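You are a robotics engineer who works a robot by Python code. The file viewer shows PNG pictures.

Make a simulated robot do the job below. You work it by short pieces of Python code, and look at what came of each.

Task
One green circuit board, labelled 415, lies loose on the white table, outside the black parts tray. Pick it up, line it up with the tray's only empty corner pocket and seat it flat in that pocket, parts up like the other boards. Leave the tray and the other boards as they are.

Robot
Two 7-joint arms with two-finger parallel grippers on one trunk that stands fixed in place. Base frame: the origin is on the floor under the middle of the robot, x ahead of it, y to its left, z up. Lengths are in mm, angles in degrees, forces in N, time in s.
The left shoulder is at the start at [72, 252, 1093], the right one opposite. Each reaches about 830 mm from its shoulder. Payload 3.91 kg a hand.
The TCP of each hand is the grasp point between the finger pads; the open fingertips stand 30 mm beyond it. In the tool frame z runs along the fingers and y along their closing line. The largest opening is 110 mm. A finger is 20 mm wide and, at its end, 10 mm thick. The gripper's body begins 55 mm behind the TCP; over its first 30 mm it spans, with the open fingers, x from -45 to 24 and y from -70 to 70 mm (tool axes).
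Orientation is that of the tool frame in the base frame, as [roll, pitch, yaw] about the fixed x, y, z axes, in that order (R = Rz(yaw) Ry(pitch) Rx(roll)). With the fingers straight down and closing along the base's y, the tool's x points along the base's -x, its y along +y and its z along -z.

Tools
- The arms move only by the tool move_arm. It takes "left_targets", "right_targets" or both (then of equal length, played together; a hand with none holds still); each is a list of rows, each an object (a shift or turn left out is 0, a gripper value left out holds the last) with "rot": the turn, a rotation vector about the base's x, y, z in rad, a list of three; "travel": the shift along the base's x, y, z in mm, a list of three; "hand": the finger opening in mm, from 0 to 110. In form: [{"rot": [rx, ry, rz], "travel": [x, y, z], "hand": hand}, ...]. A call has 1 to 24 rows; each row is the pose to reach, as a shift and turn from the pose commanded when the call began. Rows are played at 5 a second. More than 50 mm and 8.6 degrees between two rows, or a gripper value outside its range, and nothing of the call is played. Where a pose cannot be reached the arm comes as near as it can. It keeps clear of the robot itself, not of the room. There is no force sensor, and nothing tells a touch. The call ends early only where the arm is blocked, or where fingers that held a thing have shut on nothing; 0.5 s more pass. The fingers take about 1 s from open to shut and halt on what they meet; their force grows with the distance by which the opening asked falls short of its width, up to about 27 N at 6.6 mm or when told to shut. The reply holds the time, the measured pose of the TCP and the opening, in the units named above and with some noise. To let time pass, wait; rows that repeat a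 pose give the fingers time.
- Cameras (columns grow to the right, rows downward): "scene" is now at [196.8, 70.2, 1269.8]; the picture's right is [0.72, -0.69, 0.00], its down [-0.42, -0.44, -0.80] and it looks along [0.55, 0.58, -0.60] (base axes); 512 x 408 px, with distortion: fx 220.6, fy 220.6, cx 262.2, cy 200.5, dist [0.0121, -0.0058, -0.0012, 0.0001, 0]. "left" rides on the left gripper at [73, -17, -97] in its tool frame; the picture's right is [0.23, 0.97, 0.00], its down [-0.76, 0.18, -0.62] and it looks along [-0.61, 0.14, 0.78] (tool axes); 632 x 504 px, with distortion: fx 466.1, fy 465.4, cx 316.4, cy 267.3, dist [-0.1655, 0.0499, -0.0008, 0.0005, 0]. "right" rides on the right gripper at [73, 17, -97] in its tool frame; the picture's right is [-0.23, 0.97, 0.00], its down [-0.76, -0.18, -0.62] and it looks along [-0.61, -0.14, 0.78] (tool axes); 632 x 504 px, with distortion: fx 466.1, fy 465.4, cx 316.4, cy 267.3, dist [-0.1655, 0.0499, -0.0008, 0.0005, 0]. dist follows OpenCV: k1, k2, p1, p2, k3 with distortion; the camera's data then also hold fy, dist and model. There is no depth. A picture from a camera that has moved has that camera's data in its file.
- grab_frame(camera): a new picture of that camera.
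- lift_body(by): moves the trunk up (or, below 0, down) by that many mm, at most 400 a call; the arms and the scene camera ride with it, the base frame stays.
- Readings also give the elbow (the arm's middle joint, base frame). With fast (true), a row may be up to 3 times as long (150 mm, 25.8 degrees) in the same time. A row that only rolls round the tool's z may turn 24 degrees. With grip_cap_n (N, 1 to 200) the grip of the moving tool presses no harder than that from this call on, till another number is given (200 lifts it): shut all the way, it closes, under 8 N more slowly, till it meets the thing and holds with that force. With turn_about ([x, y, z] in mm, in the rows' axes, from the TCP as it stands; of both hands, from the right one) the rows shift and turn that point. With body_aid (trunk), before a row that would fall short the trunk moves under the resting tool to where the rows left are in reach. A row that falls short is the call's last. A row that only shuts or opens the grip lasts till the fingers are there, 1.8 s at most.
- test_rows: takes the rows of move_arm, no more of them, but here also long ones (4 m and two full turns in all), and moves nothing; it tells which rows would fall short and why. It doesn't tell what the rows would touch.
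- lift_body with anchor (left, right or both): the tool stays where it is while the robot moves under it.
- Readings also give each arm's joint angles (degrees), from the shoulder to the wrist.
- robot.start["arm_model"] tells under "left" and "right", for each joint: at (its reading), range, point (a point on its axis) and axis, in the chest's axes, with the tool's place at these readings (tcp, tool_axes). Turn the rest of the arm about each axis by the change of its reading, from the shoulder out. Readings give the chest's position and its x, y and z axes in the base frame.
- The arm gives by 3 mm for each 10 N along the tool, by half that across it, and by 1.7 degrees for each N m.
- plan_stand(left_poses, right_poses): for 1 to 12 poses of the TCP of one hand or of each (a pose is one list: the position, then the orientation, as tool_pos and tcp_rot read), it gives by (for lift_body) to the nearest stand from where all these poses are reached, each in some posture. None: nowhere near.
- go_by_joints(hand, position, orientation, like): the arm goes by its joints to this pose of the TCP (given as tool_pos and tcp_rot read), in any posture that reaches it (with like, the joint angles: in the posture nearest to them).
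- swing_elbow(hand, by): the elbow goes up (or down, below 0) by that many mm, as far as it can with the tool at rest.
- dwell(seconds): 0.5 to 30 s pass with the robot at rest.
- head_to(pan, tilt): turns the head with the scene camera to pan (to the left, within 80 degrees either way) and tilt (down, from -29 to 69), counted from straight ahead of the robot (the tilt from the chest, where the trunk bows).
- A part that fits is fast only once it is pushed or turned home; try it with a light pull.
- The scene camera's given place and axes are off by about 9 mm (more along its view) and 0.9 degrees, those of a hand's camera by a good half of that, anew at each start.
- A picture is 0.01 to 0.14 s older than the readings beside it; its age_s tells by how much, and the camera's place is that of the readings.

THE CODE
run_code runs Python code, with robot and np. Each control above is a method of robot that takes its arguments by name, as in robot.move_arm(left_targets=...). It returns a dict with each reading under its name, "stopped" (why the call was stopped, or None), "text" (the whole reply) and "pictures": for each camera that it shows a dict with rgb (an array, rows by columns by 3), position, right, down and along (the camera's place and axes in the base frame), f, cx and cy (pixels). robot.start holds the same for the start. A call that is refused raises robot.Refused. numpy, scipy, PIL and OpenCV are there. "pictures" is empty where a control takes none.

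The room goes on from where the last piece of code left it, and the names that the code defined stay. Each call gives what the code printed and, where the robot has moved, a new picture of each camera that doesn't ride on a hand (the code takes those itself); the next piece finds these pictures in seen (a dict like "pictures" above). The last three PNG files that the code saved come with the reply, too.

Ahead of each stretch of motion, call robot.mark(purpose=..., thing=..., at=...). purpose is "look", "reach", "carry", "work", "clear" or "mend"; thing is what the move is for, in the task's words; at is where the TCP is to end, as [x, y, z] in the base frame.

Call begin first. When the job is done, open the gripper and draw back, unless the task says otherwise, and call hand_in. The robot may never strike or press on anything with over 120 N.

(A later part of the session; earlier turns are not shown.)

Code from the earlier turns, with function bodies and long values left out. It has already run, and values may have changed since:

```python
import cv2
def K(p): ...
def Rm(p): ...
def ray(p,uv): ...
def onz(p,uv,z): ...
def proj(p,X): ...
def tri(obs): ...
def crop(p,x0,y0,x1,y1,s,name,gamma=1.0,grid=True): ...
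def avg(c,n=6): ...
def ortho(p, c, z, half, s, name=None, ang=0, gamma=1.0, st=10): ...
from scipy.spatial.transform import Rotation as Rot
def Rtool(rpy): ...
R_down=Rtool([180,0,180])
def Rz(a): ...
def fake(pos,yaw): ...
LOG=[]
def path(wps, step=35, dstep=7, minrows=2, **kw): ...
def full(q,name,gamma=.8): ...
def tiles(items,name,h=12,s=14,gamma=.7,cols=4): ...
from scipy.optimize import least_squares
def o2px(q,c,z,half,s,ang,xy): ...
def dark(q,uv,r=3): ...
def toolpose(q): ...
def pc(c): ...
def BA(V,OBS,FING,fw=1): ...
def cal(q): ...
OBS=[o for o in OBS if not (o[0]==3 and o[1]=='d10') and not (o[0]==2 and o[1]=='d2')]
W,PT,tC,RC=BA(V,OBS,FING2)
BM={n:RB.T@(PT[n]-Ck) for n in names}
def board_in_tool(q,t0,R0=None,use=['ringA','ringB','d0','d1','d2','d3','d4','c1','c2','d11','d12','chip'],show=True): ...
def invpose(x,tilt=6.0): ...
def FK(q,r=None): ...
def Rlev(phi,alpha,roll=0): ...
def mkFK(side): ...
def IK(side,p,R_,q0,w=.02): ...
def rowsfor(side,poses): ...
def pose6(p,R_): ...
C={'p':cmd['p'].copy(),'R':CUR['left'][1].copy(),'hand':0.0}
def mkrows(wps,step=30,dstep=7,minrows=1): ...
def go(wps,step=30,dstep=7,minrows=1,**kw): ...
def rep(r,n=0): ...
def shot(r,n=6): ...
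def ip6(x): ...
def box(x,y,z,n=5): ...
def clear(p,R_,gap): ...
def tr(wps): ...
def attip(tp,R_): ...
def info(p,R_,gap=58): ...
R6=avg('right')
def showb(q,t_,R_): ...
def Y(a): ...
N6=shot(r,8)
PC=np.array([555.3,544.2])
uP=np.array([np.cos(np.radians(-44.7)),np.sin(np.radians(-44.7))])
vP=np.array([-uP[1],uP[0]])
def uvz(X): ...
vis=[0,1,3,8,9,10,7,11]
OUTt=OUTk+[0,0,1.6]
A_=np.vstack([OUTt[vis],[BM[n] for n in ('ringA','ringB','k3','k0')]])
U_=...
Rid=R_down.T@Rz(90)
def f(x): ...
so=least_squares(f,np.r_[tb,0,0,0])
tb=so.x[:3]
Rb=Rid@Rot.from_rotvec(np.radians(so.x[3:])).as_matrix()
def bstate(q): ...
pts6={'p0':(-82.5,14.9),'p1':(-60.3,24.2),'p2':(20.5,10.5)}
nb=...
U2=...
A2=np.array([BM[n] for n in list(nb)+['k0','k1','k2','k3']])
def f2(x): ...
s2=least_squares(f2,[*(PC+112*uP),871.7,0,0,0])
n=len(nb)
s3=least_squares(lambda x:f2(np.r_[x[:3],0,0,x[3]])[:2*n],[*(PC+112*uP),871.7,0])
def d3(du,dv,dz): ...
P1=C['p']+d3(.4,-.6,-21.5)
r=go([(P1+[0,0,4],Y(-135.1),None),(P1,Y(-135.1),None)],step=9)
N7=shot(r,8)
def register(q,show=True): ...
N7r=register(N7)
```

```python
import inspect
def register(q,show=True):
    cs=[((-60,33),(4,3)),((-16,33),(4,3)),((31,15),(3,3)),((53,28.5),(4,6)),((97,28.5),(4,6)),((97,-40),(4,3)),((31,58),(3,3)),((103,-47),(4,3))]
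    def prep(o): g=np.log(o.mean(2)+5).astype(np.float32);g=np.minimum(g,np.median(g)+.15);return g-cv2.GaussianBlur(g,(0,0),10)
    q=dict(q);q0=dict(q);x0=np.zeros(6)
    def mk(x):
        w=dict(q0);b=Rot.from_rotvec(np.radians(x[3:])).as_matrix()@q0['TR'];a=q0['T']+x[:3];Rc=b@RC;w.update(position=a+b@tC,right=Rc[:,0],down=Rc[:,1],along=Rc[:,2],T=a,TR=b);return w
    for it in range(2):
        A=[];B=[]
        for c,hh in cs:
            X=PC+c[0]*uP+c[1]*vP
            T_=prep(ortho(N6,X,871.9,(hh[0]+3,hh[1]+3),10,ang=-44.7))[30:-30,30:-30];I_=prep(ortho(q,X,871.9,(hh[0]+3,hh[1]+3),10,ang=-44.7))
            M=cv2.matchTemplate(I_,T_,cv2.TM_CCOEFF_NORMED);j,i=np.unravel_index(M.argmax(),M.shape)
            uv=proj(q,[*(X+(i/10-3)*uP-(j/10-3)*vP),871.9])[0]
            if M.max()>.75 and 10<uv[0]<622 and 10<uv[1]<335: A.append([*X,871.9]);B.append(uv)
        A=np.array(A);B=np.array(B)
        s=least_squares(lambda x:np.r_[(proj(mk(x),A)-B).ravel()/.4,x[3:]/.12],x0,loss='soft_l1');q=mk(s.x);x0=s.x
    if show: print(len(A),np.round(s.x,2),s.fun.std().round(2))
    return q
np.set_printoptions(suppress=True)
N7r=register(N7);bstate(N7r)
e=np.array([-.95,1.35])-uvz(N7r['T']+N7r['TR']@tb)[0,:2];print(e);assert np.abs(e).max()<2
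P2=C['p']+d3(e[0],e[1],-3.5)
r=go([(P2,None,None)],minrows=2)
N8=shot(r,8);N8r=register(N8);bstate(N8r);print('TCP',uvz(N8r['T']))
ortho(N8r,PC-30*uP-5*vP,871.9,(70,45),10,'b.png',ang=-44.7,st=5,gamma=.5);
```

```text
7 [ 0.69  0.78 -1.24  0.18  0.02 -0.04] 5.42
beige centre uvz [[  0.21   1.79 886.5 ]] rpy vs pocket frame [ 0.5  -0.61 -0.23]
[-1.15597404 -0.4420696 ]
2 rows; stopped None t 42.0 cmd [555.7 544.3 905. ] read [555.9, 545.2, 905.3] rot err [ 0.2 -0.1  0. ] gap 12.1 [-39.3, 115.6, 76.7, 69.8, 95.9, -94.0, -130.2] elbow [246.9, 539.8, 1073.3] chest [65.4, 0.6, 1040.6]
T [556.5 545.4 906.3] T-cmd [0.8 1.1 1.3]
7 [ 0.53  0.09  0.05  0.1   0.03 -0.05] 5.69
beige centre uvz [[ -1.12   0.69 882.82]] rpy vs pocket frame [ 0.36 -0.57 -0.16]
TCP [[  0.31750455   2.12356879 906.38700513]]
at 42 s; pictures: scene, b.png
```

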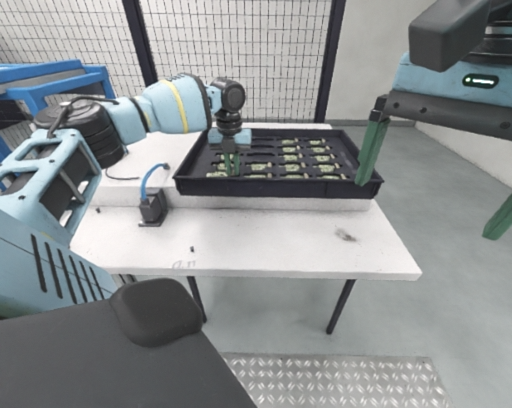

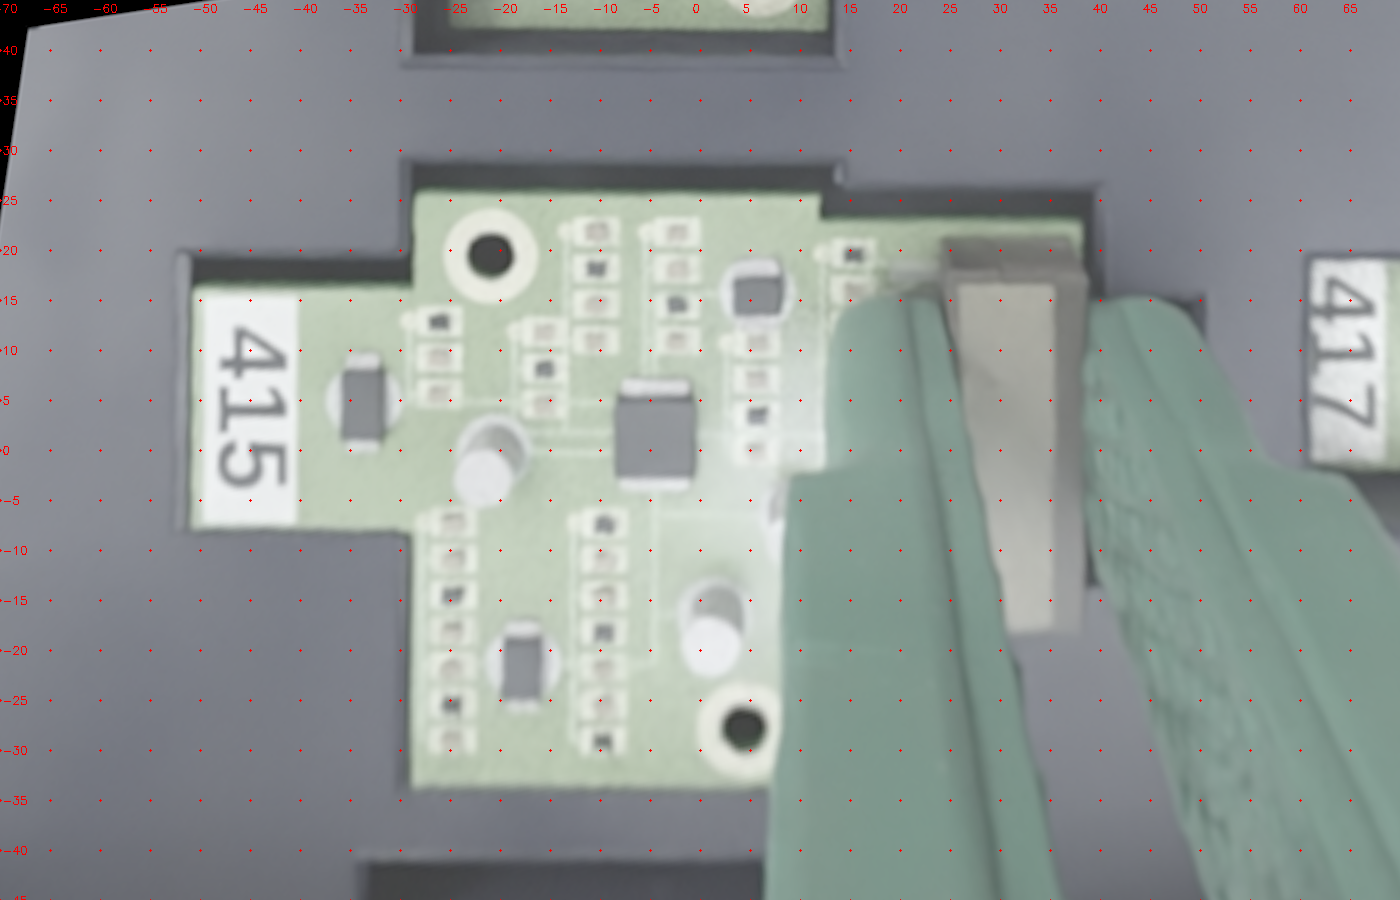

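```python
r=go([(C['p']+d3(.1,.5,-4.3),None,None)],minrows=2)
N9=shot(r,8);N9r=register(N9);bstate(N9r);print('TCP',uvz(N9r['T']))
ortho(N9r,PC-30*uP-5*vP,871.9,(70,45),10,'b.png',ang=-44.7,st=5,gamma=.5)
for nm,(x0,y0,x1,y1) in {'label':(74,112,98,168),'ringA':(215,238,238,258),'chip':(192,150,232,192)}.items():
    a=N6['rgb'][y0:y1,x0:x1].mean(2).astype(np.float32);b=N9['rgb'][y0-4:y1+4,x0-4:x1+4].mean(2).astype(np.float32)
    M=cv2.matchTemplate(cv2.resize(b,None,fx=5,fy=5,interpolation=2),cv2.resize(a,None,fx=5,fy=5,interpolation=2),cv2.TM_CCOEFF_NORMED);print(nm,np.array(np.unravel_index(M.argmax(),M.shape))/5-4,M.max().round(2))
```

```text
2 rows; stopped None t 42.6 cmd [556.2 544.6 900.7] read [556.0, 543.8, 902.8] rot err [ 0.1 -0.1  0.1] gap 12.1 [-39.6, 115.6, 76.5, 69.9, 95.9, -93.5, -130.2] elbow [246.5, 540.1, 1072.0] chest [65.2, 0.5, 1040.6]
T [557.3 544.2 902.7] T-cmd [ 1.1 -0.4  2. ]
7 [-0.12  1.16  0.62  0.15  0.03 -0.12] 5.79
beige centre uvz [[ -0.93   0.74 879.72]] rpy vs pocket frame [ 0.45 -0.59 -0.21]
TCP [[  0.49018211   2.13877369 903.29513024]]
label [0. 0.] 0.99
ringA [0. 0.] 0.99
chip [0. 0.] 1.0
at 43 s; pictures: scene, b.png
```

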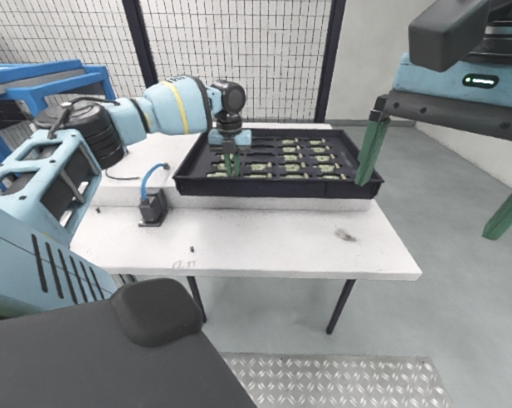

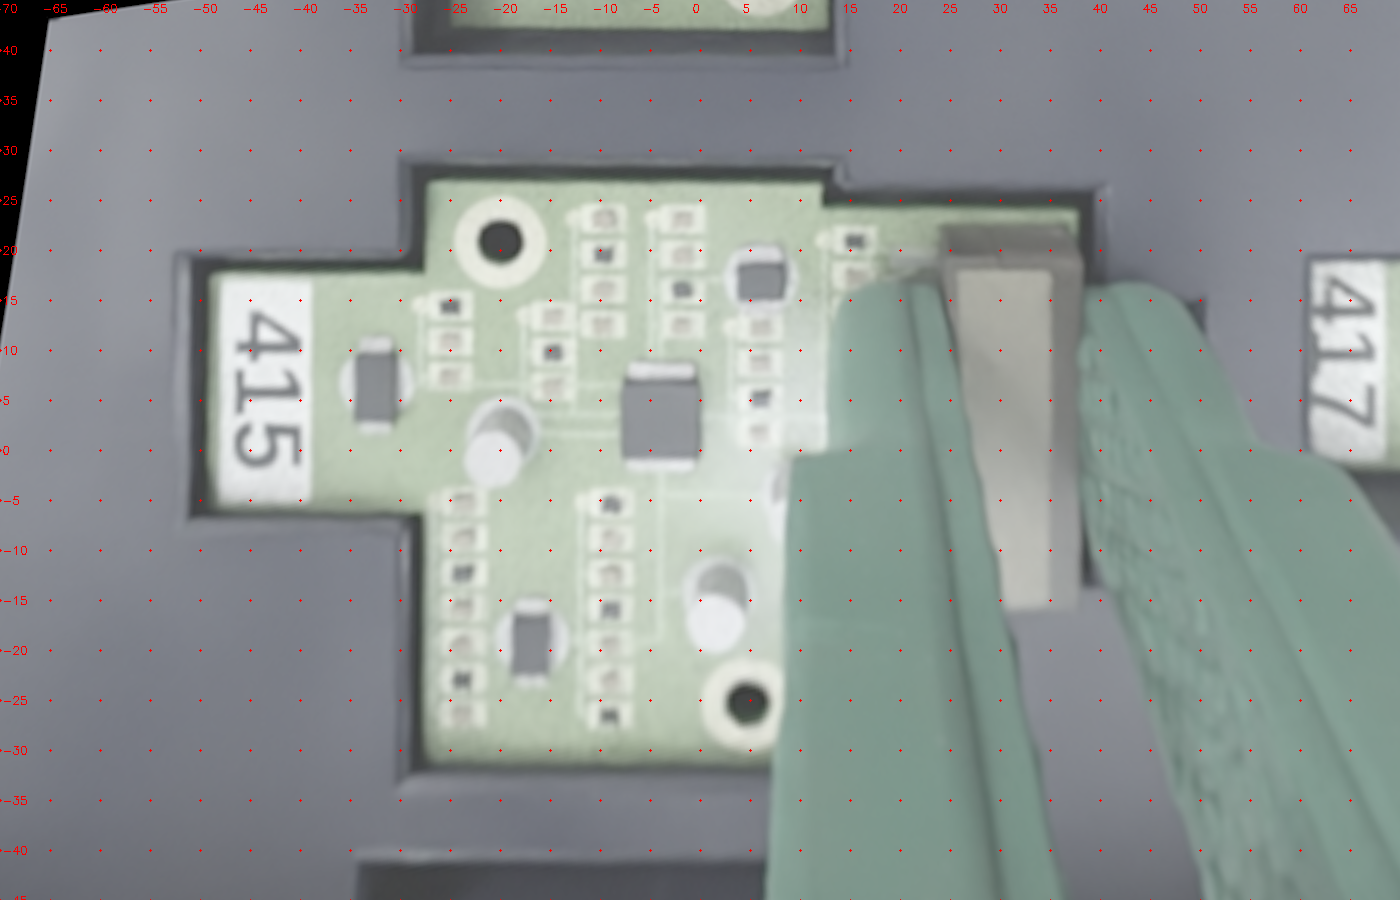

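```python
P3=C['p']+d3(0,.3,-1.6)
r=go([(P3,None,None),(P3,None,None),(P3,None,18)])
N10=shot(r,8);N10r=register(N10);print('TCP',uvz(N10r['T']));full(N10,'a.png',.7)
ortho(N10r,PC-30*uP-5*vP,863.7,(70,45),10,'b.png',ang=-44.7,st=5,gamma=.5);
```

```text
3 rows; stopped None t 43.5 cmd [556.4 544.8 899.1] read [555.6, 542.8, 903.0] rot err [-0.1 -0.4  0.1] gap 17.5 [-39.7, 115.4, 76.6, 70.1, 96.1, -93.2, -130.2] elbow [246.5, 539.8, 1068.9] chest [65.1, 0.2, 1040.6]
T [556.7 543.6 903.7] T-cmd [ 0.3 -1.1  4.6]
7 [-0.91  2.82 -0.73  0.02  0.   -0.26] 6.25
TCP [[ -1.25451726   1.94313112 902.93114077]]
at 44 s; pictures: scene, a.png, b.png
```

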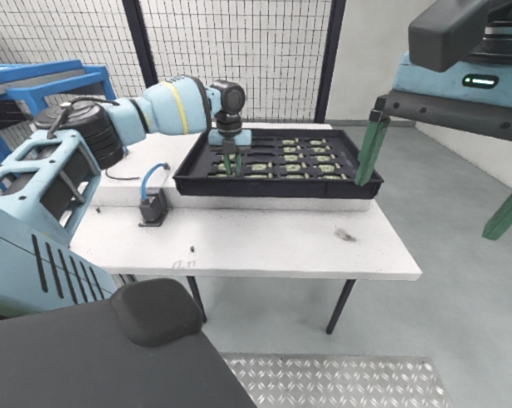

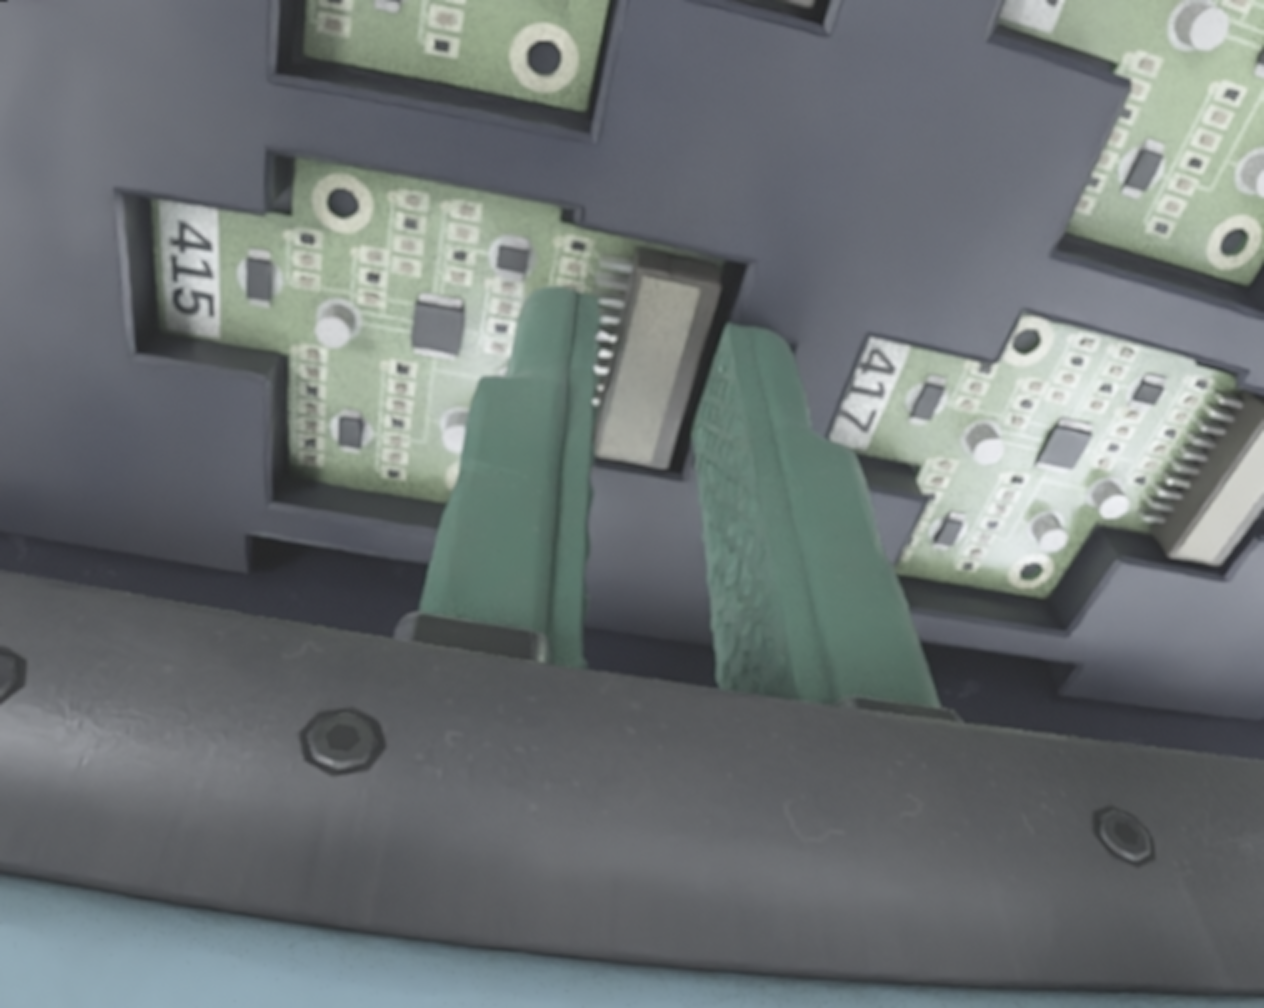

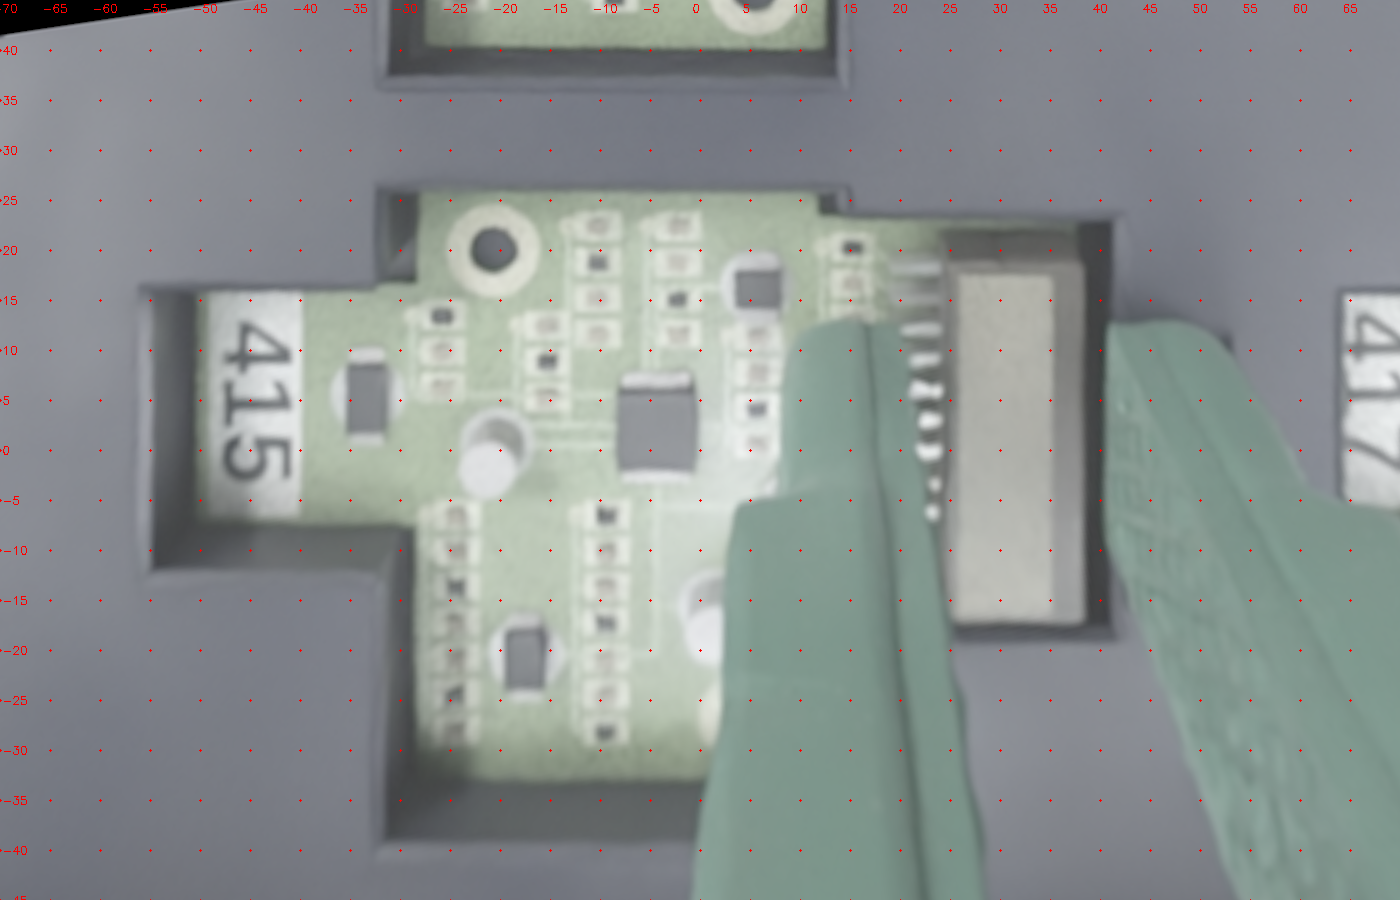

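```python
Pe=C['p']+d3(-10,10,115)
robot.mark(purpose='clear',thing='green circuit board 415',at=[float(v) for v in Pe])
r=go([(C['p']+[0,0,14],None,None),(C['p']+[0,0,40],None,None),(Pe,None,90)],step=28)
N11=shot(r,10);full(N11,'a.png',.7)
ortho(N11,PC+20*uP,871.9,(115,55),6,'b.png',ang=-44.7,st=10,gamma=.6)
S2=avg('scene',10);crop(S2,165,115,390,210,6,'c.png',.6)
```

```text
5 rows; stopped None t 45.1 cmd [ 556.3  558.9 1014.1] read [557.3, 558.6, 1016.2] rot err [ 0.1 -0.1  0.1] gap 90.0 [-28.3, 122.0, 76.5, 56.9, 96.5, -106.2, -136.9] elbow [264.6, 521.6, 1118.8] chest [65.3, 0.7, 1040.6]
T [ 558.6  559.3 1016.8] T-cmd [2.3 0.4 2.7]
at 45 s; pictures: scene, a.png, b.png, c.png
```

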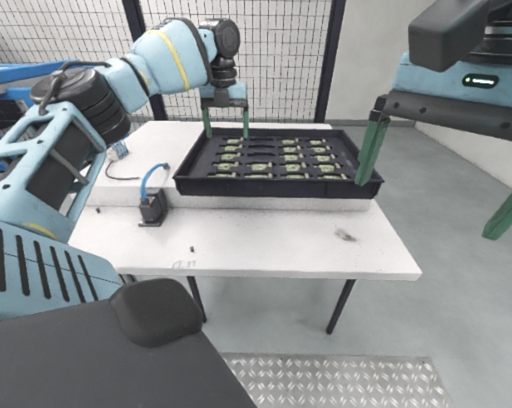

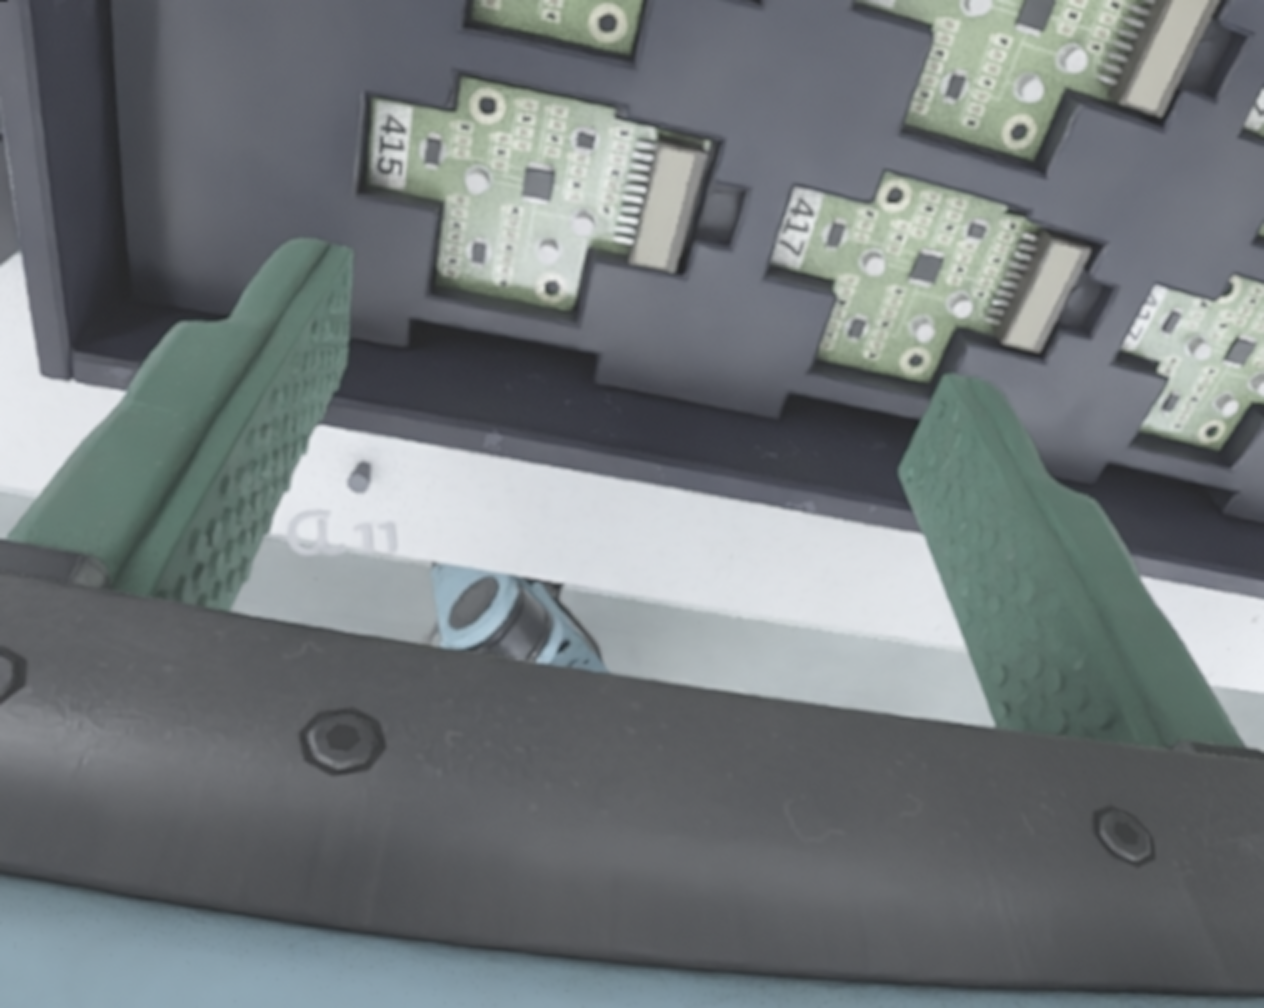

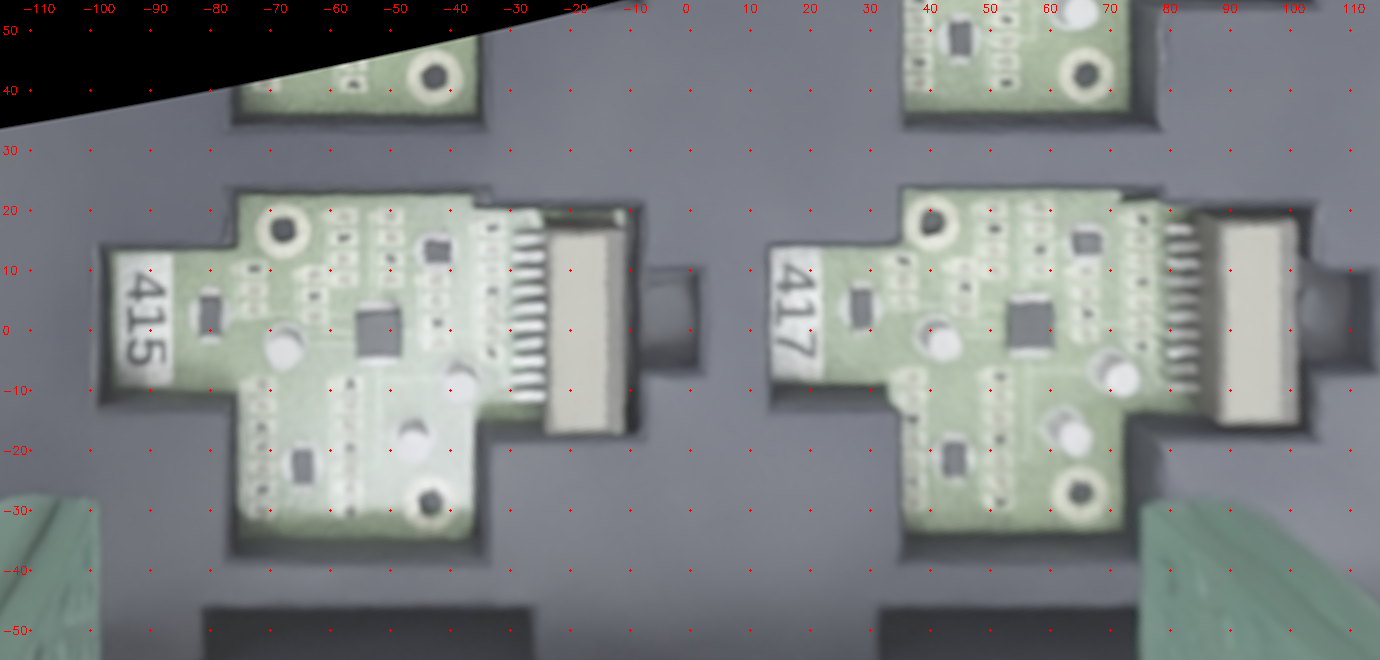

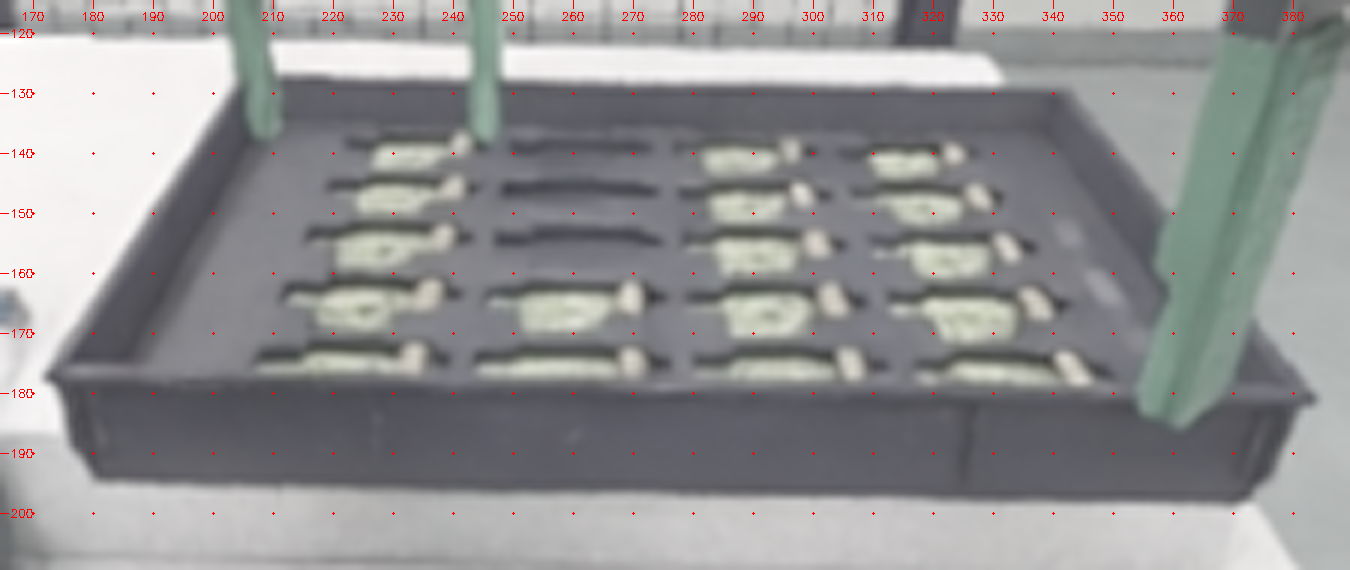

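```python
p415={'ringB':(493,250),'chip':(657,430),'c2':(367,398),'c1':(525,658),'c3':(758,288),'d0':(606,732),'d1':(606,622),'d2':(607,515),'d3':(455,696),'d4':(456,587),'d10':(598,262),'d9':(678,299),'d8':(758,409),'d11':(547,361),'d12':(442,316),'d7':(853,247)}
U=np.array([o2px(N10r,PC-30*uP-5*vP,863.7,(70,45),10,-44.7,v) for v in p415.values()]);A=np.array([BM[n] for n in p415])
s=least_squares(lambda x:(proj(N10r,A@(Rz(-44.7)@Rot.from_euler('xyz',x[3:],degrees=True).as_matrix()).T+x[:3])-U).ravel(),[*PC,872,0,0,0]);print('415',np.round(uvz(s.x[:3]),1),np.round(s.x[3:],2),s.fun.std())
print('peg error now (u,v)',np.round(uvz(onz(N11,np.array([358,484])/2-.25,PT['peg'][2]))-uvz(PT['peg']),1))
print([ (r_['t'],list(r_['pictures'])) for r_ in LOG[-8:]])
old=[r_['pictures']['scene'] for r_ in LOG if 'scene' in r_['pictures'] and 30<r_['t']<36]
if old:
    for nm,(x0,y0,x1,y1) in {'tray left':(168,168,200,200),'tray far right':(325,122,350,145),'tray near right':(350,186,385,204),'stain':(328,224,362,246),'device':(138,190,168,230)}.items():
        a=np.mean([o['rgb'] for o in old],0)[y0:y1,x0:x1].mean(2).astype(np.float32);b=S2['rgb'][y0-3:y1+3,x0-3:x1+3].mean(2).astype(np.float32)
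        M=cv2.matchTemplate(cv2.resize(b,None,fx=10,fy=10,interpolation=2),cv2.resize(a,None,fx=10,fy=10,interpolation=2),cv2.TM_CCOEFF_NORMED);print(nm,np.array(np.unravel_index(M.argmax(),M.shape))/10-3,M.max().round(2))
```

```text
415 [[ -0.8   0.3 871.8]] [ 0.15  0.81 -0.06] 0.3401206798220055
peg error now (u,v) [[-0.   2.2  0. ]]
[(32.7, []), (33.5, []), (40.1, []), (41.2, []), (42.0, []), (42.6, []), (43.5, []), (45.1, [])]
at 45 s; pictures: none, as the robot has not moved
```

```python
R7=avg('right',8)
for nm,(x0,y0,x1,y1) in {'tray corner':(478,305,530,365),'stain':(425,190,485,245),'table corner':(300,225,350,285)}.items():
    a=R6['rgb'][y0:y1,x0:x1].mean(2).astype(np.float32);b=R7['rgb'][y0-5:y1+5,x0-5:x1+5].mean(2).astype(np.float32)
    M=cv2.matchTemplate(cv2.resize(b,None,fx=10,fy=10,interpolation=2),cv2.resize(a,None,fx=10,fy=10,interpolation=2),cv2.TM_CCOEFF_NORMED);d=(np.array(np.unravel_index(M.argmax(),M.shape))/10-5)[::-1]
    c=np.array([(x0+x1)/2,(y0+y1)/2]);z=865 if nm[:2]=='tr' else 750
    print(nm,d,M.max().round(3),'mm',np.round(uvz(onz(R7,c+d,z))-uvz(onz(R7,c,z)),1))
```

```text
tray corner [-0.1  0.1] 1.0 mm [[0.2 0.  0. ]]
stain [0. 0.] 1.0 mm [[0. 0. 0.]]
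table corner [0. 0.] 1.0 mm [[0. 0. 0.]]
at 45 s; pictures: none, as the robot has not moved
```

Request:
hand_in()

```text
Handed in.
```

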